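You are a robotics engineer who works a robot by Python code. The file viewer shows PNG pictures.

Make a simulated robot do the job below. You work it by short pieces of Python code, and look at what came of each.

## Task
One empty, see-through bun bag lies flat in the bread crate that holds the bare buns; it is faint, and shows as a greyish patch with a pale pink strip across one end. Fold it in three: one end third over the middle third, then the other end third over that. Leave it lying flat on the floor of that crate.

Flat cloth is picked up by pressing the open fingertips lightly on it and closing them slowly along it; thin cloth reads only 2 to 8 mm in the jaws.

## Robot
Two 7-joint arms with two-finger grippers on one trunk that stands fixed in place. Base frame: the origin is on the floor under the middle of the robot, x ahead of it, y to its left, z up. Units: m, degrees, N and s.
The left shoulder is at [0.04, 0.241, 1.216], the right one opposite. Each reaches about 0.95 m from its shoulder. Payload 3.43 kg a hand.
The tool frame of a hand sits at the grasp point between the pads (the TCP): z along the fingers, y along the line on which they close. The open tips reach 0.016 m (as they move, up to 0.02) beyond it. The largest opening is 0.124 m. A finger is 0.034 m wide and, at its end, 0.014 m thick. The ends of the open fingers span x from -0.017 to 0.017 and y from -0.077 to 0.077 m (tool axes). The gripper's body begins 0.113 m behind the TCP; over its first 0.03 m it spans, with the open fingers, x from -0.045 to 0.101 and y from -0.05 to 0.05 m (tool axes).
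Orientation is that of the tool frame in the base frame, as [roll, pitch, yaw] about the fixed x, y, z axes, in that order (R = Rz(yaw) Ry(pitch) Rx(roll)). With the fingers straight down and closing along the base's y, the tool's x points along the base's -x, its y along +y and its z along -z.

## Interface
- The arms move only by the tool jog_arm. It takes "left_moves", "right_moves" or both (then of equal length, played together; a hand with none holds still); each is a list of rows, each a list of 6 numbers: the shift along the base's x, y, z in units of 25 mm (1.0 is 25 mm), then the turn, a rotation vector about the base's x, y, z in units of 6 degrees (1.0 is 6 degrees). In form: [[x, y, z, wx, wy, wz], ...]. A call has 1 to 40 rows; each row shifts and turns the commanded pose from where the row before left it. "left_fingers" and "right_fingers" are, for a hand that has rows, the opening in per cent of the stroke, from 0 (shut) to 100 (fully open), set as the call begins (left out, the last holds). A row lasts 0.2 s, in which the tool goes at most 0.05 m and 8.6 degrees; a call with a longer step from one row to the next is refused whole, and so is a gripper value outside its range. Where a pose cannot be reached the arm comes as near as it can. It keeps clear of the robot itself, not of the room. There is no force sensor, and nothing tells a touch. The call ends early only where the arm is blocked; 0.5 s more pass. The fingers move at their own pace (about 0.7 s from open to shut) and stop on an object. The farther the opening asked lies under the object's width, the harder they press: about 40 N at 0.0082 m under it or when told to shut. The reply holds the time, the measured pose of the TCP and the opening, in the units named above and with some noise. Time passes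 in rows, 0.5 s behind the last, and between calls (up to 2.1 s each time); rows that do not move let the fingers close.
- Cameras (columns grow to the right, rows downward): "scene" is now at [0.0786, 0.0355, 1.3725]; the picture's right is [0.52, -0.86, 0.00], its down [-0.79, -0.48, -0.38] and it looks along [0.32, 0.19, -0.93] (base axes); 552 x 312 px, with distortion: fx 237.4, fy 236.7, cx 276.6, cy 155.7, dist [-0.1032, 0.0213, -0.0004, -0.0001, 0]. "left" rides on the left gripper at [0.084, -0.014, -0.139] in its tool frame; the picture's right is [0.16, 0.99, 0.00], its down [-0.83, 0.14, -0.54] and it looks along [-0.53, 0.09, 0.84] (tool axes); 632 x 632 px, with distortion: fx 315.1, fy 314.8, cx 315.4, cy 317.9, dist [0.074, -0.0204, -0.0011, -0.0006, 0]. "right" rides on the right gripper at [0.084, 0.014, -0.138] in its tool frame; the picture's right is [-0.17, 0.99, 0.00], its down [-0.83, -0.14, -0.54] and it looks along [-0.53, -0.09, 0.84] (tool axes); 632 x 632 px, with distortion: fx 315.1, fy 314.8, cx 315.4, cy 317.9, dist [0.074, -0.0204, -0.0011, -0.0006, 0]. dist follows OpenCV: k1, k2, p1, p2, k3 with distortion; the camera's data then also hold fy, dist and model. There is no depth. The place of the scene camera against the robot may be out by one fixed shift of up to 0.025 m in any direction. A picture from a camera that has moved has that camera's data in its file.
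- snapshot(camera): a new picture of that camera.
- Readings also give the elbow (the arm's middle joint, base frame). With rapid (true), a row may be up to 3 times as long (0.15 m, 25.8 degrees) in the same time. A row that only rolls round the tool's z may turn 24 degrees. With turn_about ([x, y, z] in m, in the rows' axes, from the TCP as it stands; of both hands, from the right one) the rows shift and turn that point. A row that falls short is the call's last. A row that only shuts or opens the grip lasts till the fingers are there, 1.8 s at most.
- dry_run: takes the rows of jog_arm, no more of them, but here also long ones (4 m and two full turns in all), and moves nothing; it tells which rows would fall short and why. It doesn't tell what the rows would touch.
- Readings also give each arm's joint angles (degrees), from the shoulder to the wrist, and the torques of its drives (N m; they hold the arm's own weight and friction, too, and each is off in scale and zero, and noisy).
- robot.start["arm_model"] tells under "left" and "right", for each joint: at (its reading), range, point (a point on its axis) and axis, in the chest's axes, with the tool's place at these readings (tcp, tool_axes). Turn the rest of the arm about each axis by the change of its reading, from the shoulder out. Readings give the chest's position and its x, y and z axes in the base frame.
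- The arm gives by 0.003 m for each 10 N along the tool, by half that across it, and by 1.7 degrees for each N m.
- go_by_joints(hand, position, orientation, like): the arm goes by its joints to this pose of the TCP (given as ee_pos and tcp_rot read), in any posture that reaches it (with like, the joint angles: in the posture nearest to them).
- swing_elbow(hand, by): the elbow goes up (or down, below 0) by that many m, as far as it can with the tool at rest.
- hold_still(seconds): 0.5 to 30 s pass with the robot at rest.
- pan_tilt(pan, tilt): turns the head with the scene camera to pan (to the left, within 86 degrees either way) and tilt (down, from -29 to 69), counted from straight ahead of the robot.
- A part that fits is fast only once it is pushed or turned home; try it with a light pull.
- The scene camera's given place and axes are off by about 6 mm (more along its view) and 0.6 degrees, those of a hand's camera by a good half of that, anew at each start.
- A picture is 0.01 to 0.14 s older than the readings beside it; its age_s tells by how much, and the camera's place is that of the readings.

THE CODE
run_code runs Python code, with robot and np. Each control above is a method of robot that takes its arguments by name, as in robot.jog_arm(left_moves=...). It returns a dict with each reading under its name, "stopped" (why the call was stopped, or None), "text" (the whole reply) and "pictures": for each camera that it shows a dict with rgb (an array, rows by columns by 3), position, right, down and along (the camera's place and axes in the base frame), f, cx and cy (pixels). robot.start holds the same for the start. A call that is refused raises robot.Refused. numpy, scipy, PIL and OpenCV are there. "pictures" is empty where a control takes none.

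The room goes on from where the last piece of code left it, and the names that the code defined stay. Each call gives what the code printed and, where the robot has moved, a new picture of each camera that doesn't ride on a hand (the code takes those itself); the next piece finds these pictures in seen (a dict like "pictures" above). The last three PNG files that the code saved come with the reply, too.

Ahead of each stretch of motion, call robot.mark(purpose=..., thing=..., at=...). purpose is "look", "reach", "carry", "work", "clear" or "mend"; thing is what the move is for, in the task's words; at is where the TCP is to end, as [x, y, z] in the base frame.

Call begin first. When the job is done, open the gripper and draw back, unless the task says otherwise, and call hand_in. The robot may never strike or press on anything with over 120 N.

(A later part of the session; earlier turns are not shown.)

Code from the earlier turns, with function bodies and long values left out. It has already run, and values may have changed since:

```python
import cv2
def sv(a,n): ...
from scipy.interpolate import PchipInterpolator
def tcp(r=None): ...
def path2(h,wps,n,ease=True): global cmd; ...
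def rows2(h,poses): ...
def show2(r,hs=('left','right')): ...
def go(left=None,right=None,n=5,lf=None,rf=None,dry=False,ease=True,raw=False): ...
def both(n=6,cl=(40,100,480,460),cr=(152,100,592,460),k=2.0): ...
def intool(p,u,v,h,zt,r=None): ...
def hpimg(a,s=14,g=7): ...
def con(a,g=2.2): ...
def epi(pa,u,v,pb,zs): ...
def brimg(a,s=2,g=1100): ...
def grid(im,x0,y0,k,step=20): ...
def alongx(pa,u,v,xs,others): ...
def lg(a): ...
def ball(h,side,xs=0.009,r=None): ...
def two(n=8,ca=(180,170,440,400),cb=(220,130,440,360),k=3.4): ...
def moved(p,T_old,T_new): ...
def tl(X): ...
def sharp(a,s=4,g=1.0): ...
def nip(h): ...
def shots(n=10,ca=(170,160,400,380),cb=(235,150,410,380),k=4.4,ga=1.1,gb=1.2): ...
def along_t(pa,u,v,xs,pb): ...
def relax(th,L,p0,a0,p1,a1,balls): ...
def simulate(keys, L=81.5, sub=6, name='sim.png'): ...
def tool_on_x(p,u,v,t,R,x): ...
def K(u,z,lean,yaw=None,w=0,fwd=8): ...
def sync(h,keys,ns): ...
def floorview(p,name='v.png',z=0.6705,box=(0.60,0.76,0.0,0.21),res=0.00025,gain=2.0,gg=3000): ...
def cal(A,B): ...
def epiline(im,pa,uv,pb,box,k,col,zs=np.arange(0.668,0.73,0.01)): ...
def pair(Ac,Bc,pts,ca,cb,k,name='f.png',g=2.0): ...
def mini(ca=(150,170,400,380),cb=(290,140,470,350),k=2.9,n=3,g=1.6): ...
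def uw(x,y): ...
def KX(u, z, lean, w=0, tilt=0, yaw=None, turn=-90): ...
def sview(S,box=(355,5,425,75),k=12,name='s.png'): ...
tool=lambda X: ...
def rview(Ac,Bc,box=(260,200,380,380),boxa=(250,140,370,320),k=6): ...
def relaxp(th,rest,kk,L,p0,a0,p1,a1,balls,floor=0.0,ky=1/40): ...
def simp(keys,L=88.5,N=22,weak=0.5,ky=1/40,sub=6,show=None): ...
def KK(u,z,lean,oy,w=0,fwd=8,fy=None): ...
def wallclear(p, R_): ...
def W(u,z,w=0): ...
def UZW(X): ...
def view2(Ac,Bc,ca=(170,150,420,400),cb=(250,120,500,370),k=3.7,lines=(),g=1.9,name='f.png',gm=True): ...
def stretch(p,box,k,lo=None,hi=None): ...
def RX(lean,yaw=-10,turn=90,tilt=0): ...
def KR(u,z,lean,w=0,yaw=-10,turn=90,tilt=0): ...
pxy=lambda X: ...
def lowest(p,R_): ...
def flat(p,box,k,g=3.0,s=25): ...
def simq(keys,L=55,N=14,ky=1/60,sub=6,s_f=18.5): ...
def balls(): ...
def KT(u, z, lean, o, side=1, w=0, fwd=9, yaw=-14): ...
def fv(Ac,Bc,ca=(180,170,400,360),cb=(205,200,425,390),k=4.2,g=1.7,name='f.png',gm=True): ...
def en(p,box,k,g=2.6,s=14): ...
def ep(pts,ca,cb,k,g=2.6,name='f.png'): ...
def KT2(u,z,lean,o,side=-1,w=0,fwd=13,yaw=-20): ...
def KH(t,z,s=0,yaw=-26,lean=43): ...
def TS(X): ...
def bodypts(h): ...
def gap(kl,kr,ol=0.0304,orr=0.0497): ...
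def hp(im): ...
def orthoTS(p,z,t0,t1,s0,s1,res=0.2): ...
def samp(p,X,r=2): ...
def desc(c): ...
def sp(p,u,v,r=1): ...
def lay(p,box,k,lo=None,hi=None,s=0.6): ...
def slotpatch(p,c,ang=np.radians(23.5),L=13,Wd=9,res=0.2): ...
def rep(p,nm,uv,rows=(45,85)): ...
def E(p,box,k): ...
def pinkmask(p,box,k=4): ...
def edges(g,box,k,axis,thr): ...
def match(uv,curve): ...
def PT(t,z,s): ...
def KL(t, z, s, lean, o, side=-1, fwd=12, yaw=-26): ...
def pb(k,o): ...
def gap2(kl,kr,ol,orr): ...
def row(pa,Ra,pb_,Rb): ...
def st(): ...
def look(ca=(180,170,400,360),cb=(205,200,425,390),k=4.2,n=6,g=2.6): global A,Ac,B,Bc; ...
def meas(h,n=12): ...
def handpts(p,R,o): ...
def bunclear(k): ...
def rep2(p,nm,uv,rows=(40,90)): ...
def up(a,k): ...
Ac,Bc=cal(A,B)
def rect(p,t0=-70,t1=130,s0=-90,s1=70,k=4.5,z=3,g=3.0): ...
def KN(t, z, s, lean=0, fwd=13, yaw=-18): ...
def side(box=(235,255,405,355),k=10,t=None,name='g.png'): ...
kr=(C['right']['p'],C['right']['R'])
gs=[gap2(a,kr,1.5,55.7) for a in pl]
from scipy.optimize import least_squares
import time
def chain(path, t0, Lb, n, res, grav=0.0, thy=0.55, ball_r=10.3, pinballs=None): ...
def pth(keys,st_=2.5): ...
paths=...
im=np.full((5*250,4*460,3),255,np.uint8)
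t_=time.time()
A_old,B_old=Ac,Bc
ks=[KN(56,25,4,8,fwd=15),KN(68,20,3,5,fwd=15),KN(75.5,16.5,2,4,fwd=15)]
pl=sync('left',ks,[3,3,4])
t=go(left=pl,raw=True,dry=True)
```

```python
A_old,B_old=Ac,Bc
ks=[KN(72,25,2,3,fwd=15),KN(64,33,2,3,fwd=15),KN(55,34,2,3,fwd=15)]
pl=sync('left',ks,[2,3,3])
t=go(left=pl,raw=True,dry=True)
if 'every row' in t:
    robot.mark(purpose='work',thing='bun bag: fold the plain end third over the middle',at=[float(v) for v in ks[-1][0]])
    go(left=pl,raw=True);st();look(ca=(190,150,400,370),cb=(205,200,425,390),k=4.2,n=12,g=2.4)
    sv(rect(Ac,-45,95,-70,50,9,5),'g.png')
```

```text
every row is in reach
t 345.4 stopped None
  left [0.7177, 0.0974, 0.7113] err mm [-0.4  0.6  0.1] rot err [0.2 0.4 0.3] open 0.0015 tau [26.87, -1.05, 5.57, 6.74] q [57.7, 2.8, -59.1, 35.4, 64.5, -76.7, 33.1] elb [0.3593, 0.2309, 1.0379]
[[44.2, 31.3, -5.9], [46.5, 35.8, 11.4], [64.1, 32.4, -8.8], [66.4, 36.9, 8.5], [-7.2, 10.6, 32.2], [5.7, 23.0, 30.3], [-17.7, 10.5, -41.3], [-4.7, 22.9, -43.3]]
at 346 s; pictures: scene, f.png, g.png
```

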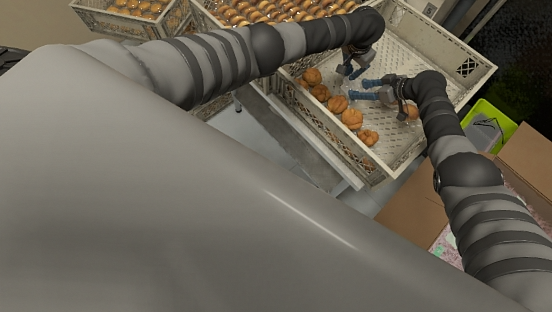

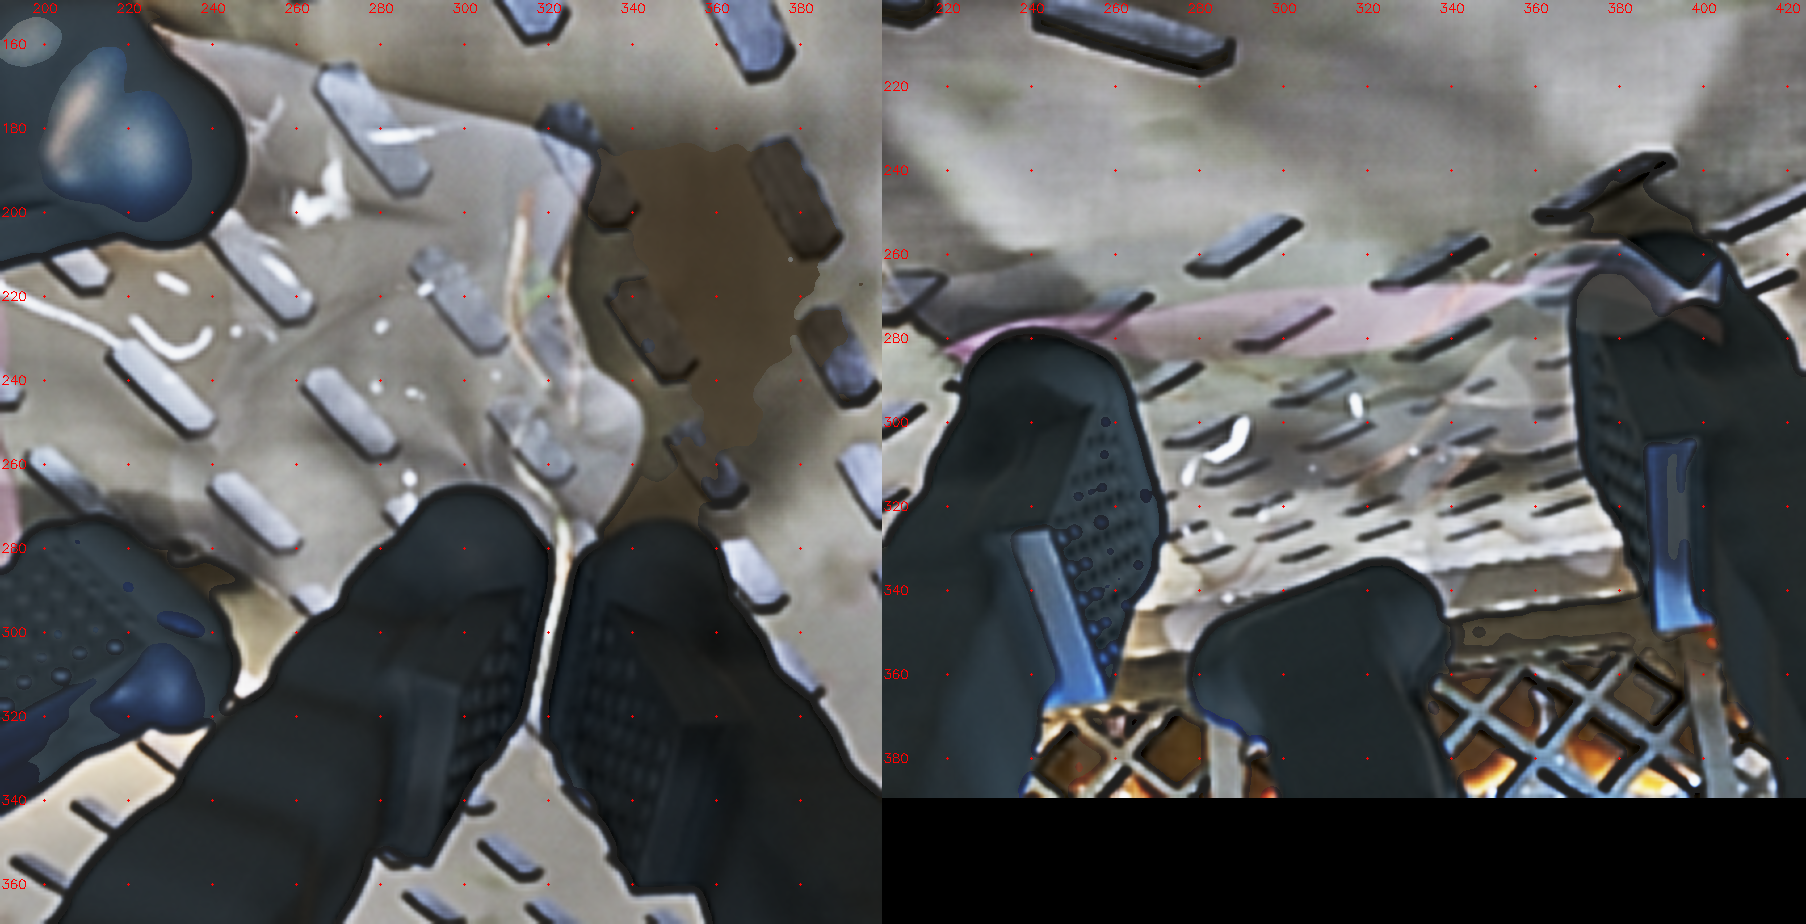

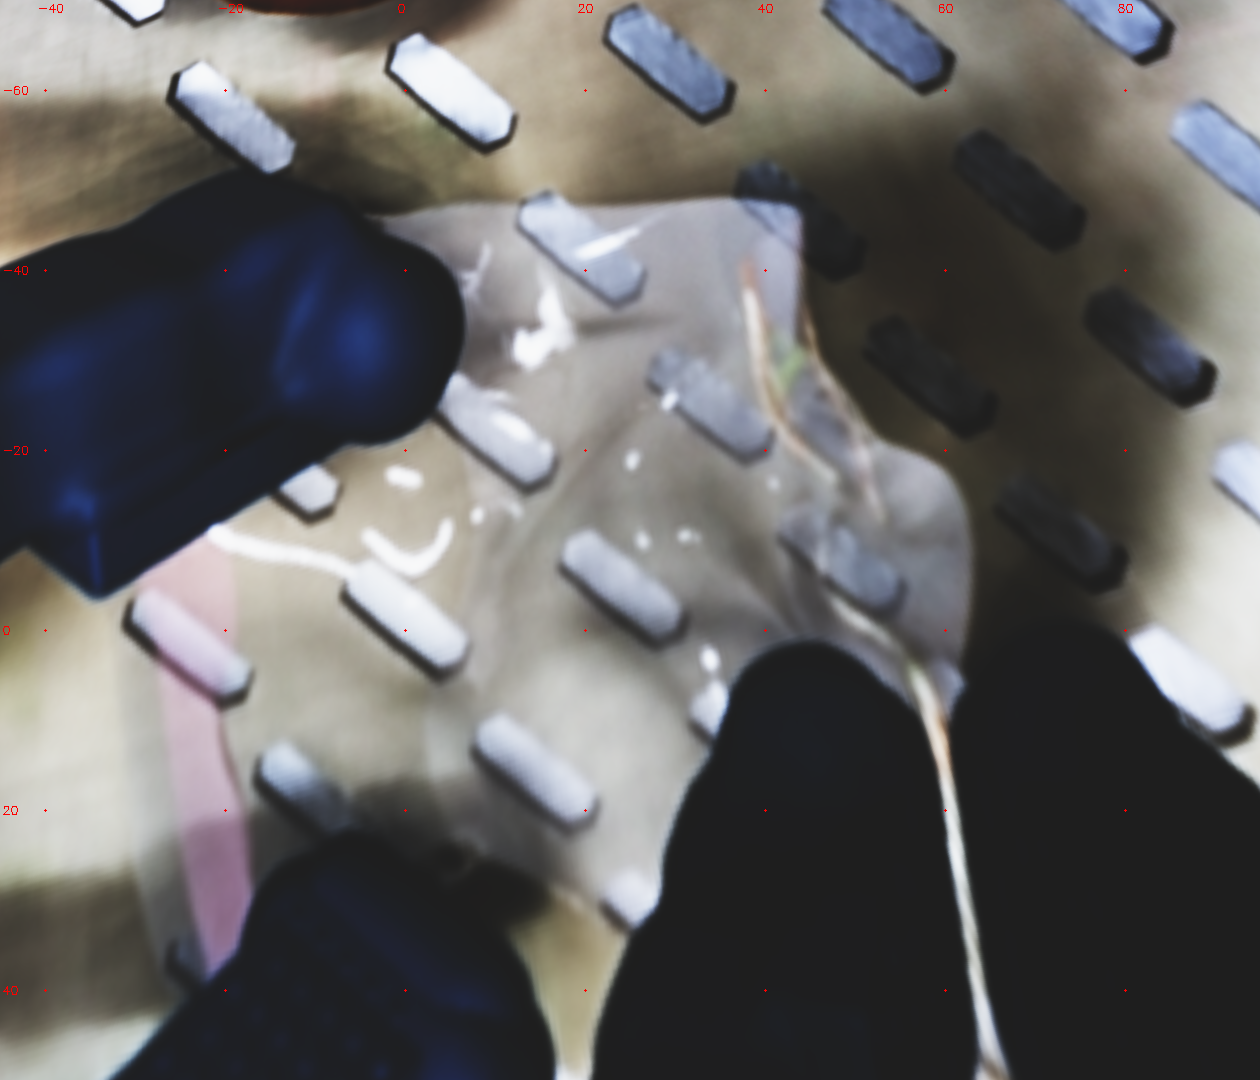

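```python
A_old,B_old=Ac,Bc
ks=[KN(55,33.5,2,3,fwd=15),KN(55,24,1.5,2,fwd=14),KN(55,13,1,1,fwd=14)]
pl=sync('left',ks,[2,4,5])
t=go(left=pl,raw=True,dry=True)
if 'every row' in t:
    robot.mark(purpose='work',thing='bun bag: set the hinge of the first fold',at=[float(v) for v in ks[-1][0]])
    go(left=pl,raw=True,lf=6.5);st();look(ca=(190,160,400,380),cb=(205,200,425,390),k=4.2,n=12,g=2.4)
    sv(rect(Ac,-45,95,-70,50,9,5),'g.png')
```

```text
every row is in reach
t 351.1 stopped None
  left [0.7174, 0.0978, 0.6898] err mm [-0.1  0.3 -0.4] rot err [0.1 0.5 0.2] open 0.009 tau [27.17, -1.06, 4.55, 5.89] q [58.9, -1.1, -57.6, 24.0, 65.8, -71.0, 24.6] elb [0.3609, 0.2082, 1.0403]
[[40.3, 10.2, -5.9], [42.8, 14.4, 11.3], [67.6, 10.7, -9.9], [70.1, 14.9, 7.4], [-7.3, 10.6, 32.1], [5.6, 23.0, 30.3], [-17.8, 10.5, -41.4], [-4.9, 22.9, -43.3]]
at 351 s; pictures: scene, f.png, g.png
```

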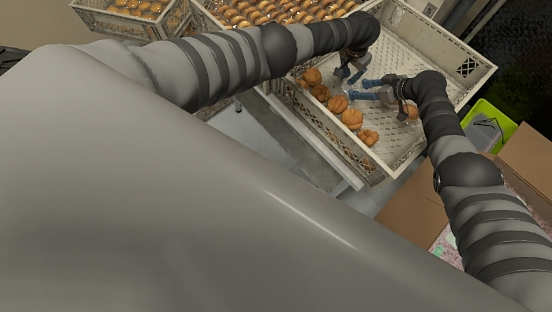

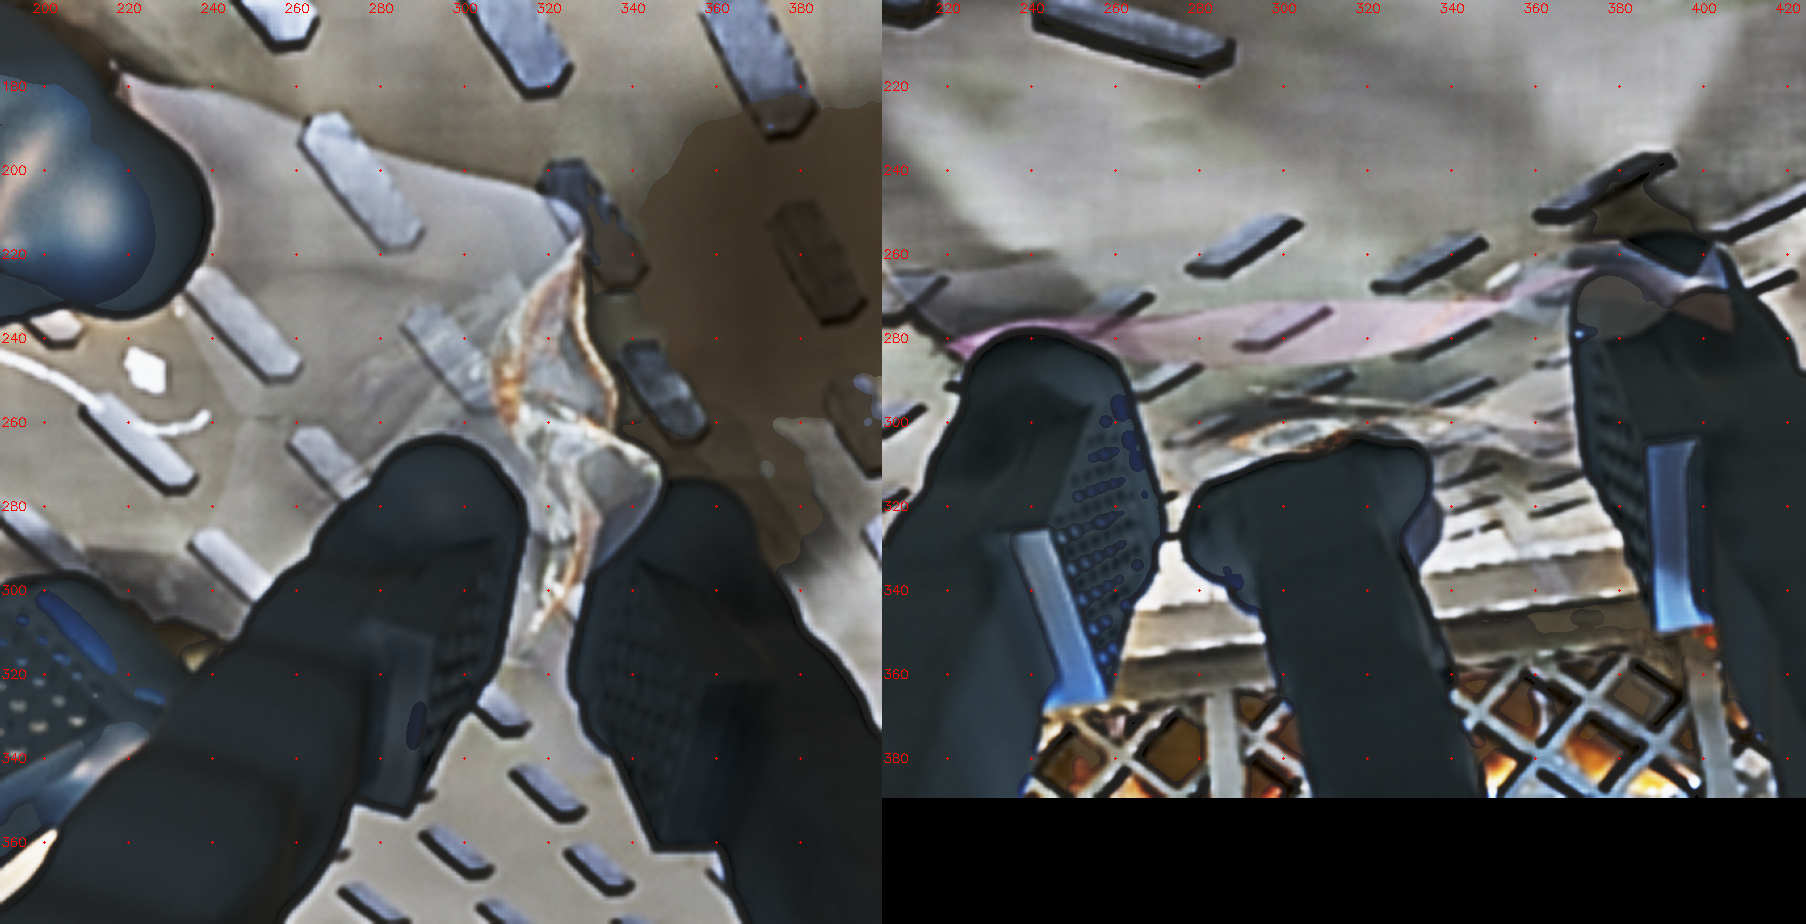

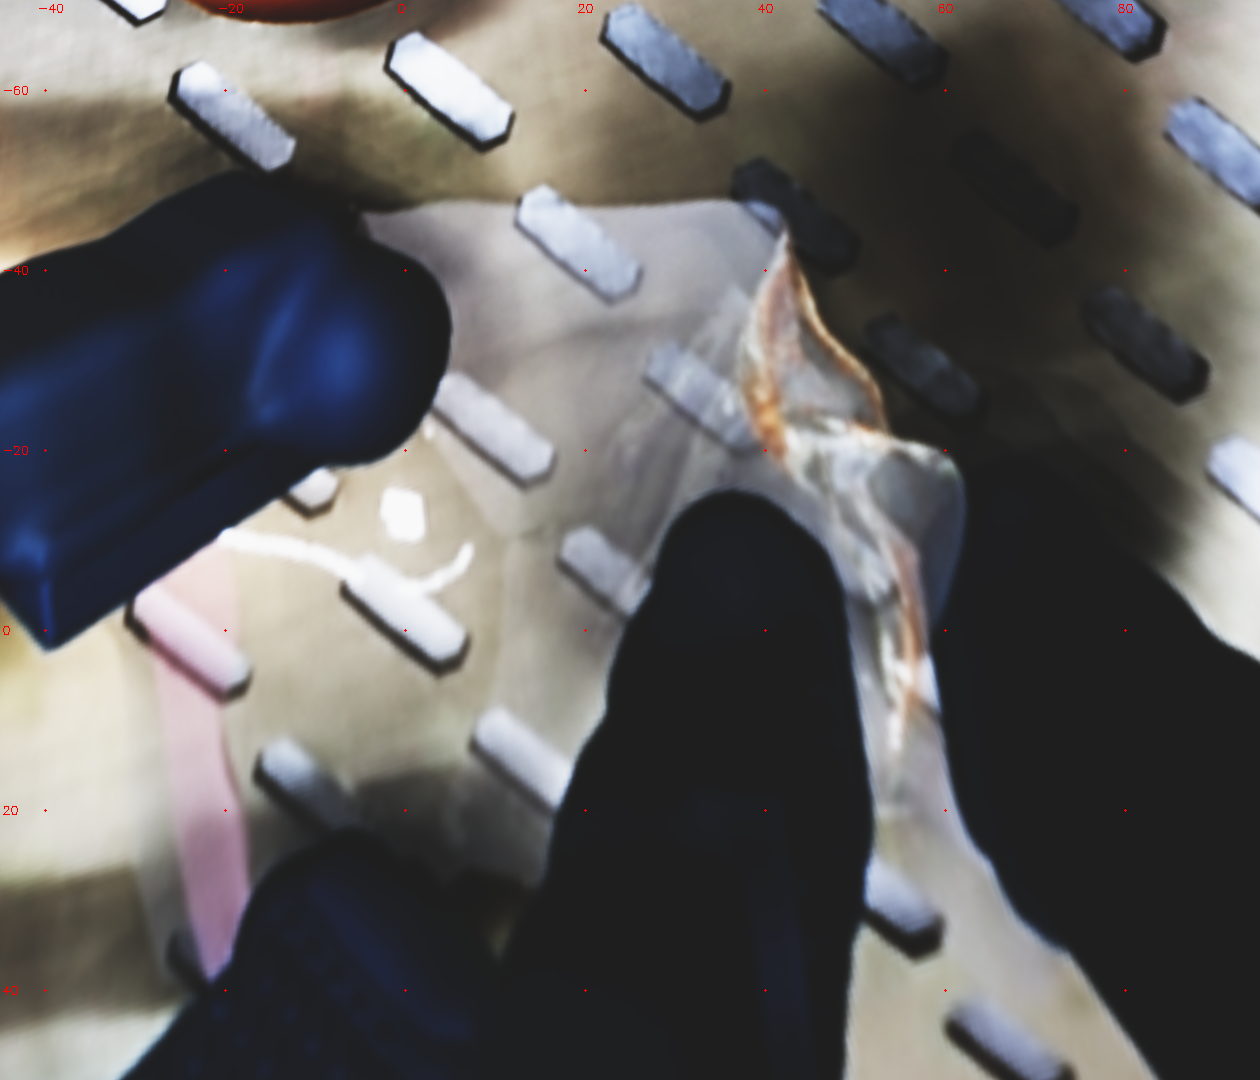

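```python
A_old,B_old=Ac,Bc
ks=[KN(56,14.5,1,1,fwd=14),KN(56,15,1,1,fwd=14),KN(63,15.5,1,2,fwd=14)]
pl=sync('left',ks,[2,3,5])
t=go(left=pl,raw=True,dry=True)
if 'every row' in t:
    robot.mark(purpose='work',thing='bun bag: set the hinge of the first fold',at=[float(v) for v in ks[-1][0]])
    go(left=pl,raw=True,lf=0);st();look(ca=(170,160,380,380),cb=(205,200,425,390),k=4.2,n=12,g=2.4)
    sv(rect(Ac,-45,95,-70,50,9,5),'g.png')
```

```text
every row is in reach
t 353.4 stopped None
  left [0.7209, 0.1048, 0.6927] err mm [-0.   0.2 -0. ] rot err [0.2 0.4 0.2] open 0.0015 tau [27.54, 1.02, 4.16, 5.92] q [59.2, -0.9, -57.8, 23.8, 65.0, -70.8, 24.5] elb [0.3626, 0.2092, 1.0439]
[[52.1, 13.0, -6.5], [54.5, 17.2, 10.9], [71.9, 13.7, -9.3], [74.3, 17.9, 8.0], [-7.2, 10.7, 32.2], [5.8, 23.0, 30.2], [-17.6, 10.5, -41.4], [-4.6, 22.9, -43.3]]
at 353 s; pictures: scene, f.png, g.png
```

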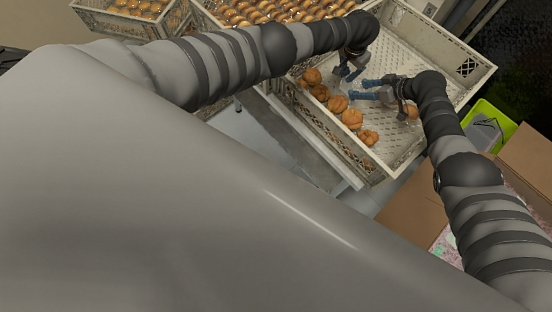

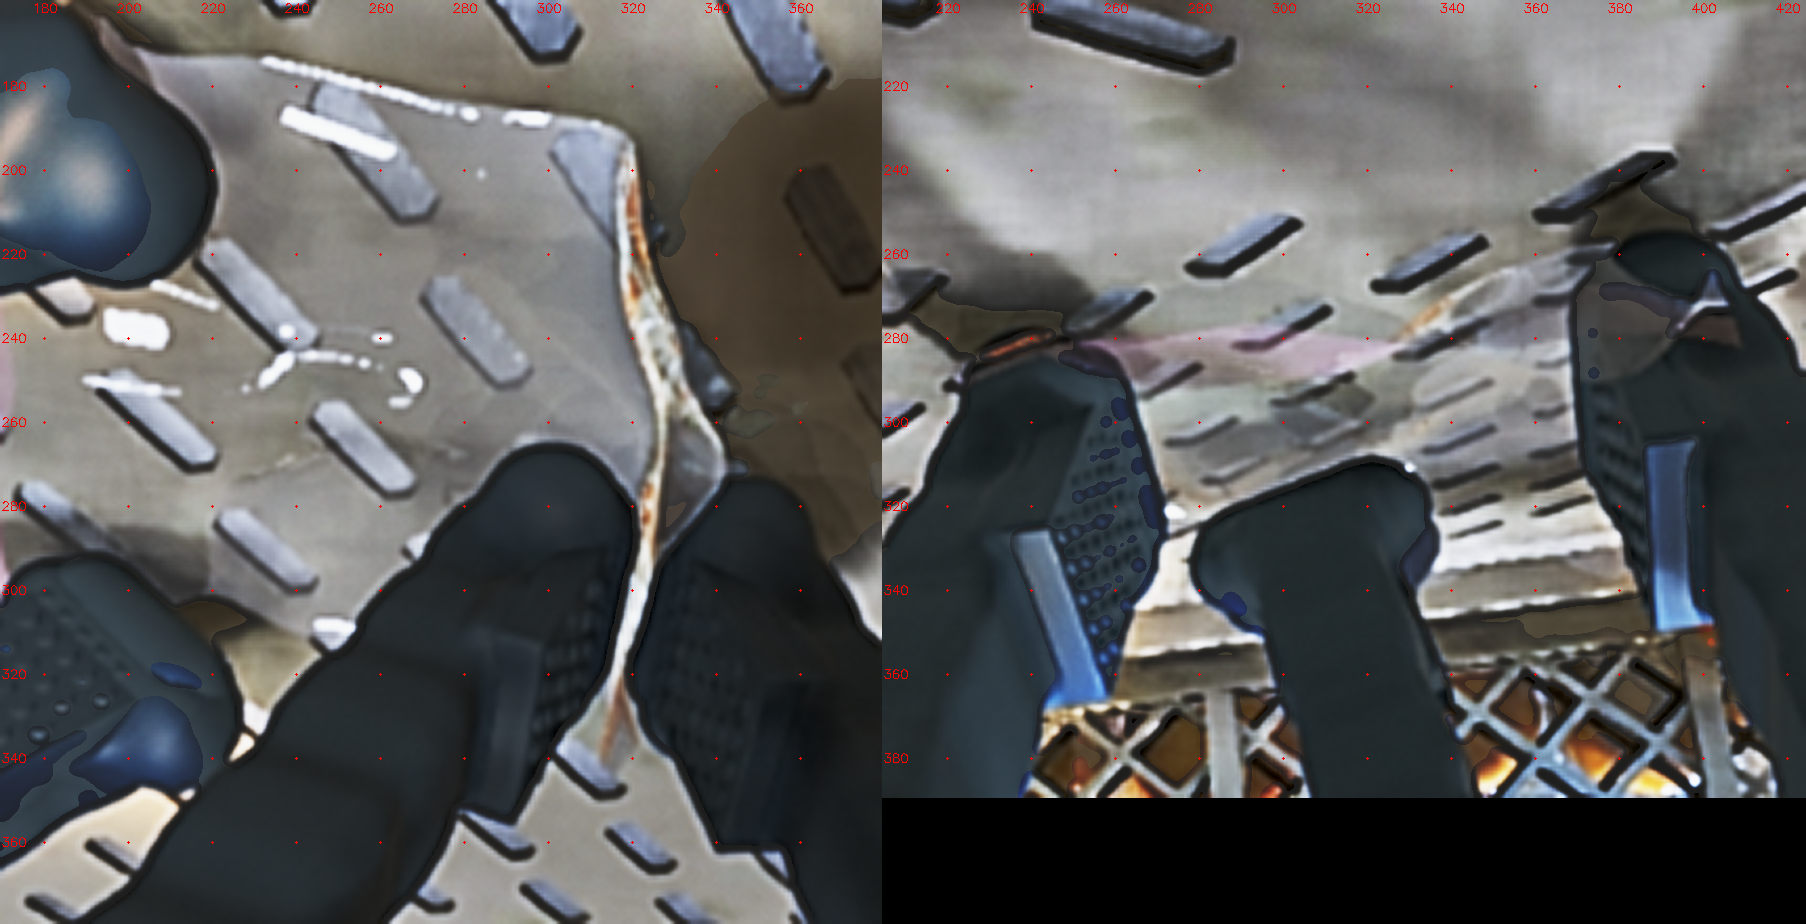

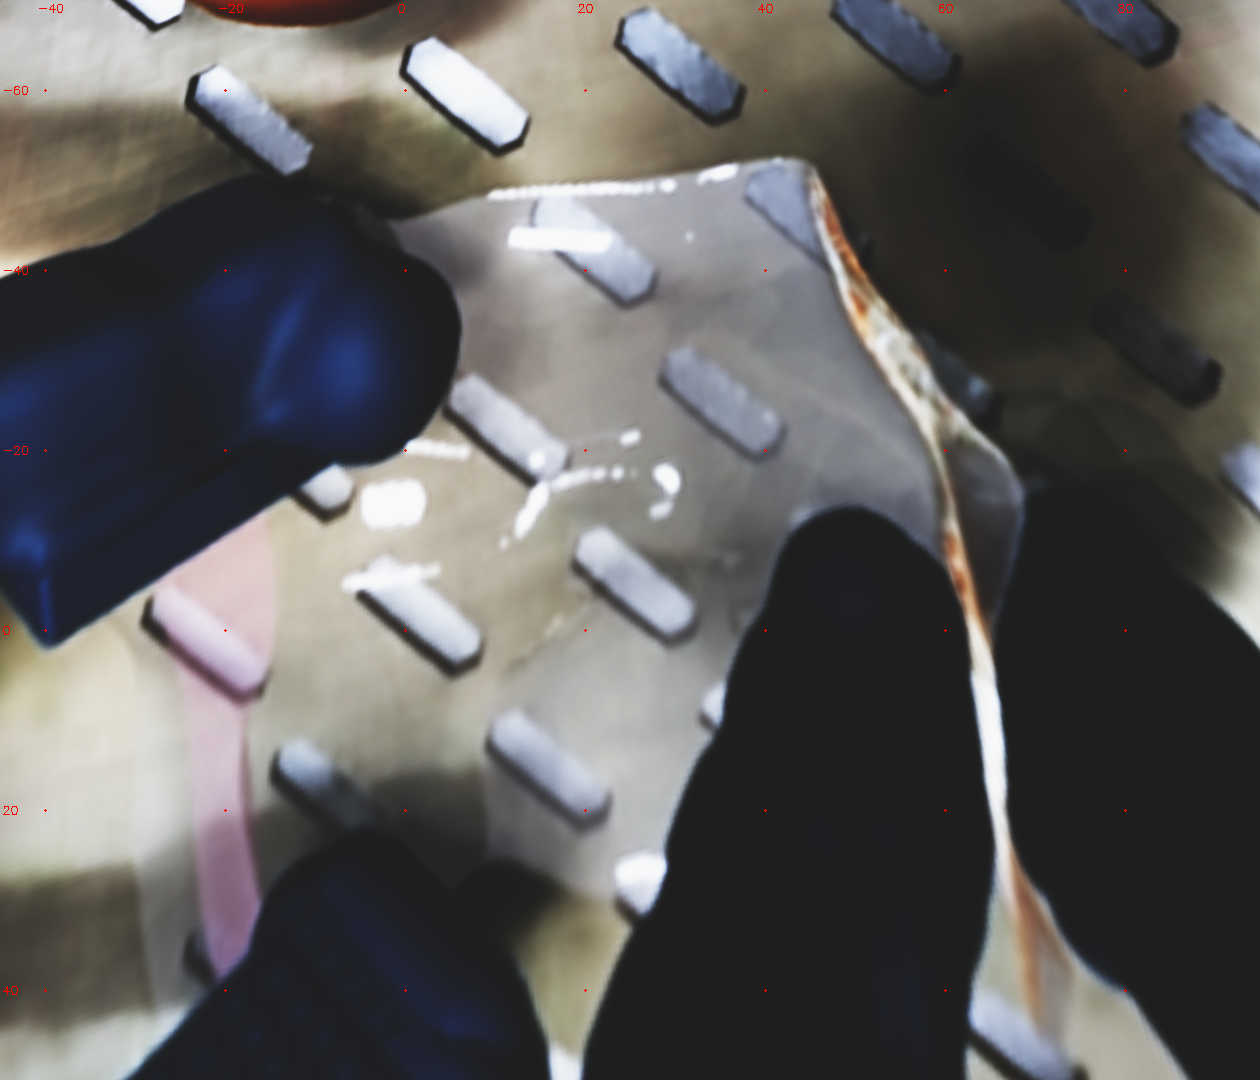

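```python
A_old,B_old=Ac,Bc
o_=23.6
ks=[KL(69.5,17,-1.5,-2,12,side=1,fwd=14,yaw=-16),KL(67,21,-2,-7,o_,side=1,fwd=14,yaw=-16),KL(58,21.5,-4,-10,o_,side=1,fwd=14,yaw=-15),KL(50,17,-7,-10,o_,side=1,fwd=13,yaw=-15)]
pl=sync('left',ks,[3,3,4,4]);gs=[gap2(a,kr,o_,55.7) for a in pl];print(gs[5:],[wallclear(*k) for k in ks],pb(ks[-1],o_))
t=go(left=pl,raw=True,dry=True)
if 'every row' in t and min(float(g_.split()[1]) for g_ in gs)>3 and min(float(g_.split()[3]) for g_ in gs)>6:
    robot.mark(purpose='work',thing='bun bag: fold the plain end third over the middle',at=[float(v) for v in ks[-1][0]])
    go(left=pl,raw=True,lf=19);st();look(ca=(210,160,420,380),cb=(205,200,425,390),k=4.2,n=12,g=2.4)
    sv(rect(Ac,-45,95,-70,50,9,5),'g.png')
```

```text
['fingers 6.3 body 56.8', 'fingers 5.3 body 55.9', 'fingers 4.1 body 55.1', 'fingers 3.8 body 54.4', 'fingers 2.8 body 53.7', 'fingers 1.8 body 52.0', 'fingers 3.2 body 50.2', 'fingers 2.7 body 48.3', 'fingers 1.1 body 46.6'] [(36, 248), (33, 248), (34, 243), (41, 236)] [[7.2, 24.3, -7.6], [11.2, 28.3, 9.5], [48.0, 17.0, -15.5], [52.0, 21.0, 1.5]]
every row is in reach
at 353 s; pictures: scene
```

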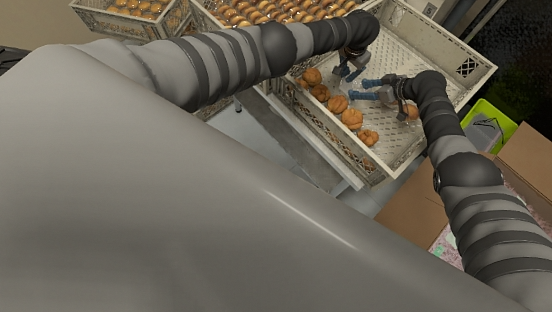

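```python
ks=[KL(69.5,17,-1.5,-2,12,side=1,fwd=14,yaw=-14),KL(67,21,-2,-7,o_,side=1,fwd=14,yaw=-10),KL(58,21.5,-4,-10,o_,side=1,fwd=14,yaw=-8),KL(50,17,-6,-10,o_,side=1,fwd=13,yaw=-8)]
pl=sync('left',ks,[3,3,4,4]);gs=[gap2(a,kr,o_,55.7) for a in pl];print(gs[5:],[wallclear(*k) for k in ks],pb(ks[-1],o_))
t=go(left=pl,raw=True,dry=True)
if 'every row' in t and min(float(g_.split()[1]) for g_ in gs)>3 and min(float(g_.split()[3]) for g_ in gs)>6:
    robot.mark(purpose='work',thing='bun bag: fold the plain end third over the middle',at=[float(v) for v in ks[-1][0]])
    go(left=pl,raw=True,lf=19);st();look(ca=(210,160,420,380),cb=(205,200,425,390),k=4.2,n=12,g=2.4)
    sv(rect(Ac,-45,95,-70,50,9,5),'g.png')
```

```text
['fingers 5.6 body 47.9', 'fingers 5.5 body 46.6', 'fingers 4.1 body 45.4', 'fingers 2.9 body 44.3', 'fingers 2.9 body 43.2', 'fingers 2.8 body 41.5', 'fingers 2.5 body 39.8', 'fingers 1.8 body 38.1', 'fingers 2.2 body 36.4'] [(36, 244), (32, 236), (34, 229), (41, 222)] [[7.5, 24.3, -1.4], [13.5, 28.3, 15.1], [47.0, 17.0, -14.3], [53.0, 21.0, 2.2]]
every row is in reach
at 353 s; pictures: scene
```

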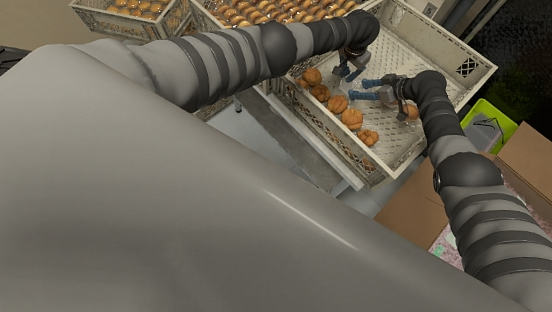

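```python
ks=[KL(69.5,17,-1.5,-2,12,side=1,fwd=14,yaw=-19),KL(67,21,-2,-7,o_,side=1,fwd=14,yaw=-22),KL(58,21.5,-4,-10,o_,side=1,fwd=14,yaw=-24),KL(50,17,-6,-10,o_,side=1,fwd=13,yaw=-24)]
pl=sync('left',ks,[3,3,4,4]);gs=[gap2(a,kr,o_,55.7) for a in pl];print(gs[5:],[wallclear(*k) for k in ks],pb(ks[-1],o_))
t=go(left=pl,raw=True,dry=True)
if 'every row' in t and min(float(g_.split()[1]) for g_ in gs)>3 and min(float(g_.split()[3]) for g_ in gs)>6:
    robot.mark(purpose='work',thing='bun bag: fold the plain end third over the middle',at=[float(v) for v in ks[-1][0]])
    go(left=pl,raw=True,lf=19);st();look(ca=(210,160,420,380),cb=(205,200,425,390),k=4.2,n=12,g=2.4)
    sv(rect(Ac,-45,95,-70,50,9,5),'g.png')
```

```text
['fingers 6.2 body 64.5', 'fingers 4.7 body 64.6', 'fingers 4.6 body 64.8', 'fingers 3.3 body 65.0', 'fingers 3.4 body 65.1', 'fingers 4.3 body 63.1', 'fingers 5.0 body 61.0', 'fingers 4.6 body 58.8', 'fingers 5.5 body 56.5'] [(37, 254), (34, 261), (33, 262), (41, 255)] [[7.8, 24.3, -13.3], [9.1, 28.3, 4.2], [49.3, 17.0, -14.8], [50.7, 21.0, 2.7]]
every row is in reach
t 356.6 stopped None
  left [0.7001, 0.0797, 0.699] err mm [-1.3  0.9 -0.8] rot err [0.1 0.1 0.1] open 0.0235 tau [27.04, 0.03, 4.52, 7.22] q [57.8, 1.1, -50.1, 26.1, 75.6, -75.8, 13.8] elb [0.3609, 0.2274, 1.037]
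[[8.1, 23.5, -14.9], [9.5, 27.5, 2.7], [49.5, 16.2, -16.4], [50.8, 20.2, 1.1], [-7.5, 10.7, 32.3], [5.5, 23.0, 30.4], [-17.6, 10.5, -41.3], [-4.7, 22.9, -43.2]]
at 357 s; pictures: scene, f.png, g.png
```

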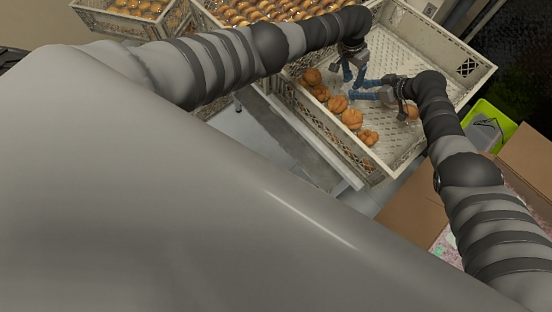

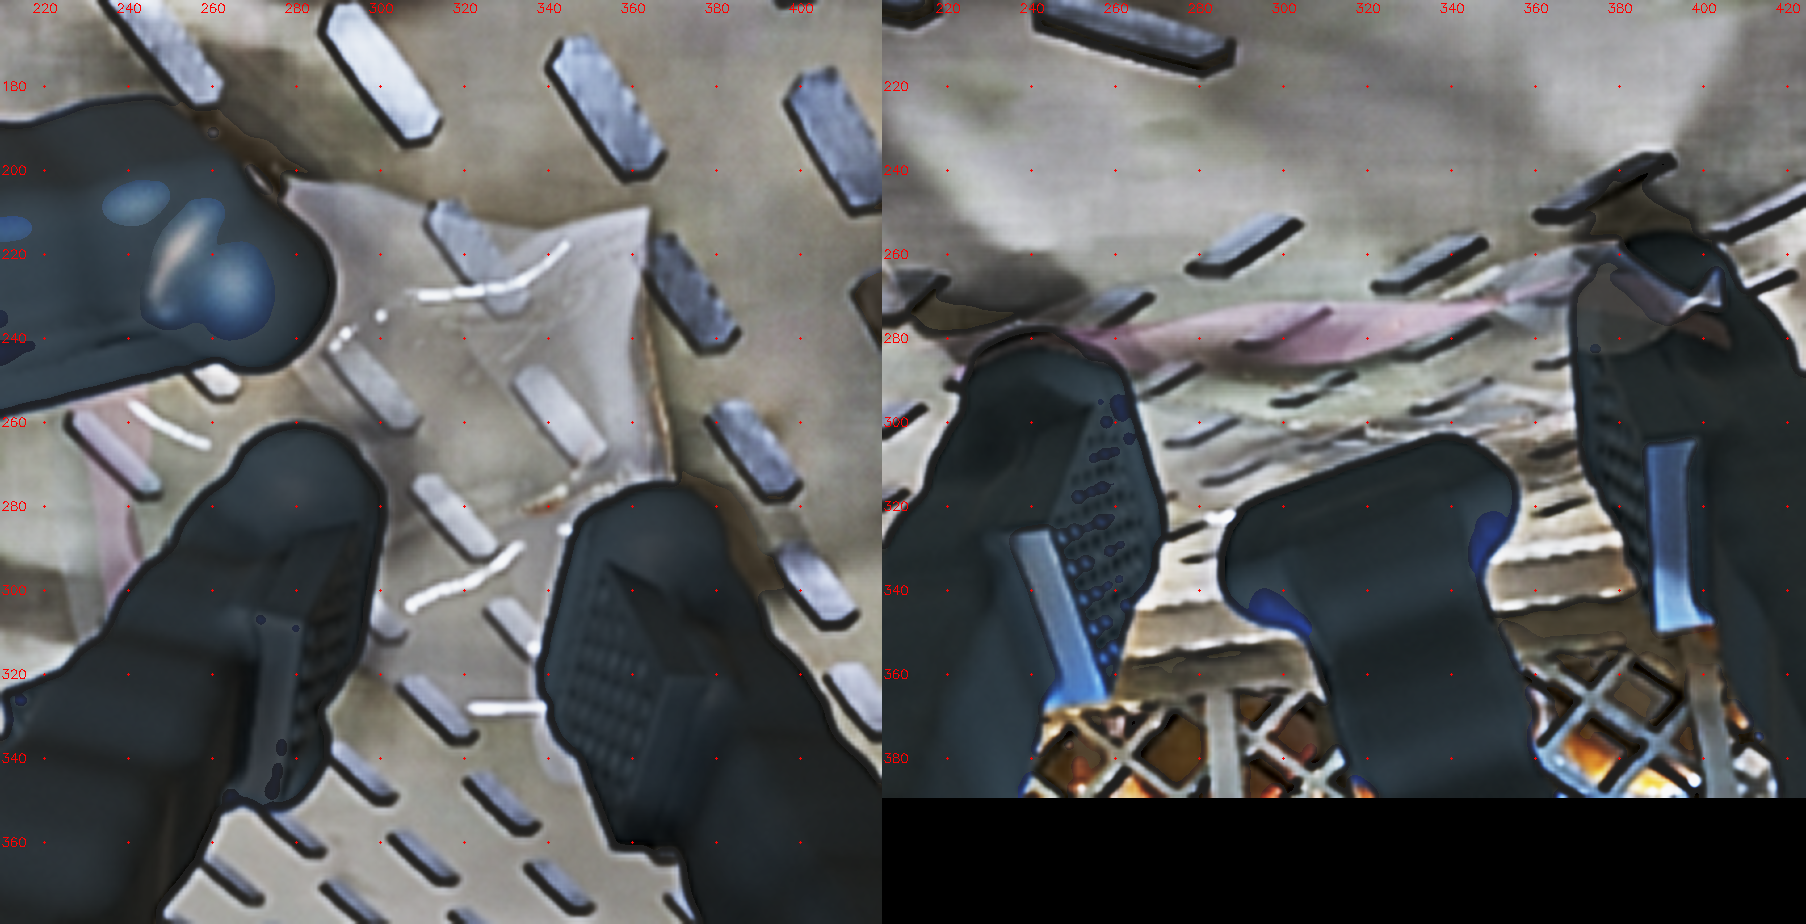

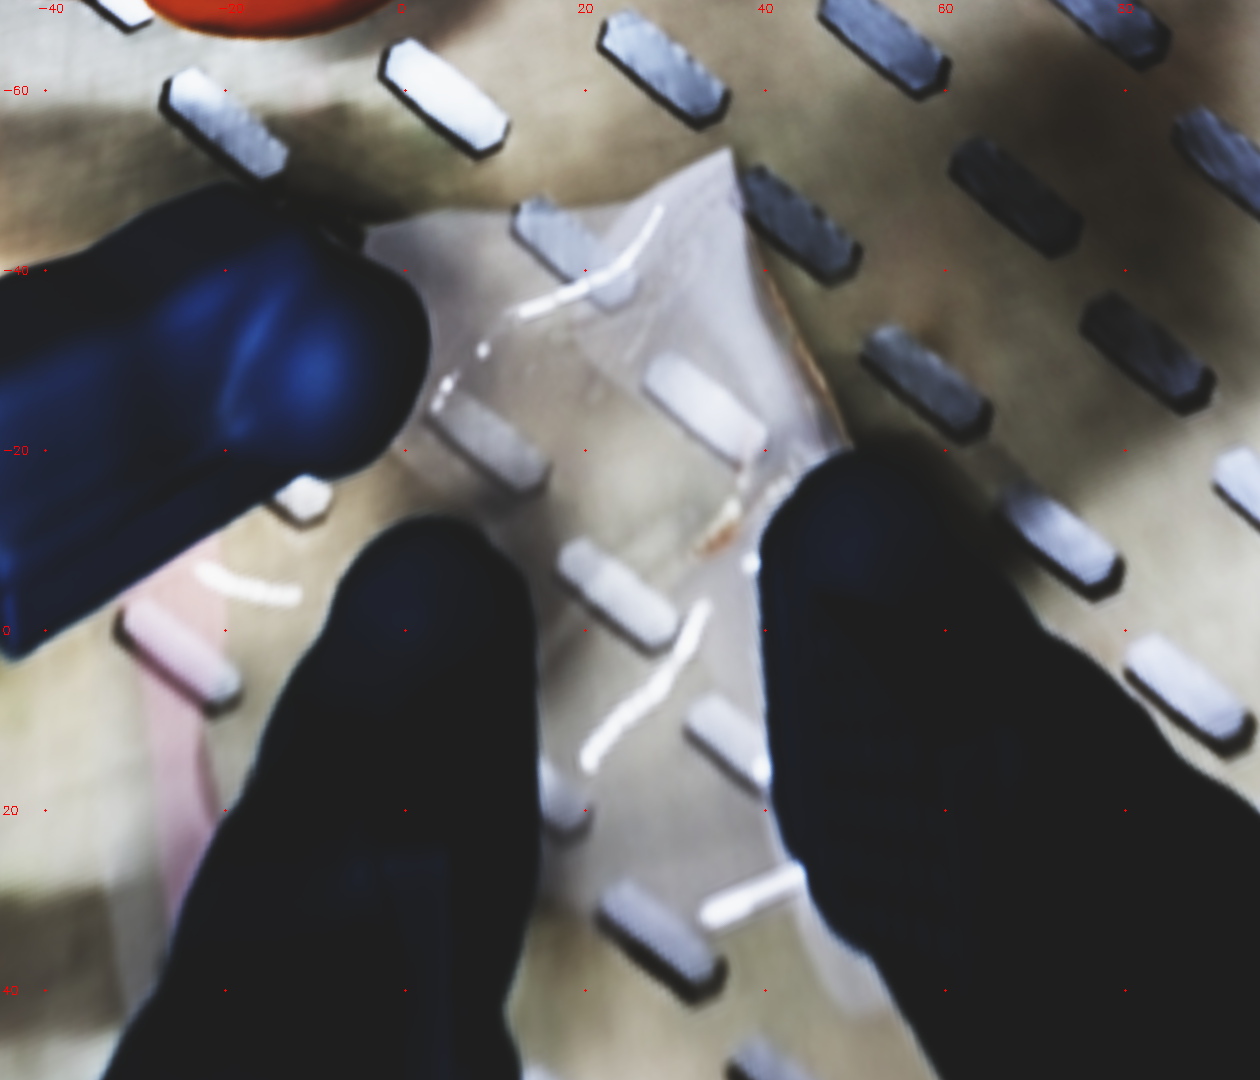

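```python
a=en(Ac,(285,195,390,355),8,2.6);b=lay(Ac,(285,195,390,355),8)
sv(np.hstack([a,b]),'f.png');side(t=40)
print(TS(np.array(Ac['position'])))
```

```text
0.18432693 0.41663864
[  32.   148.1 -119.6]
at 357 s; pictures: f.png, g.png
```

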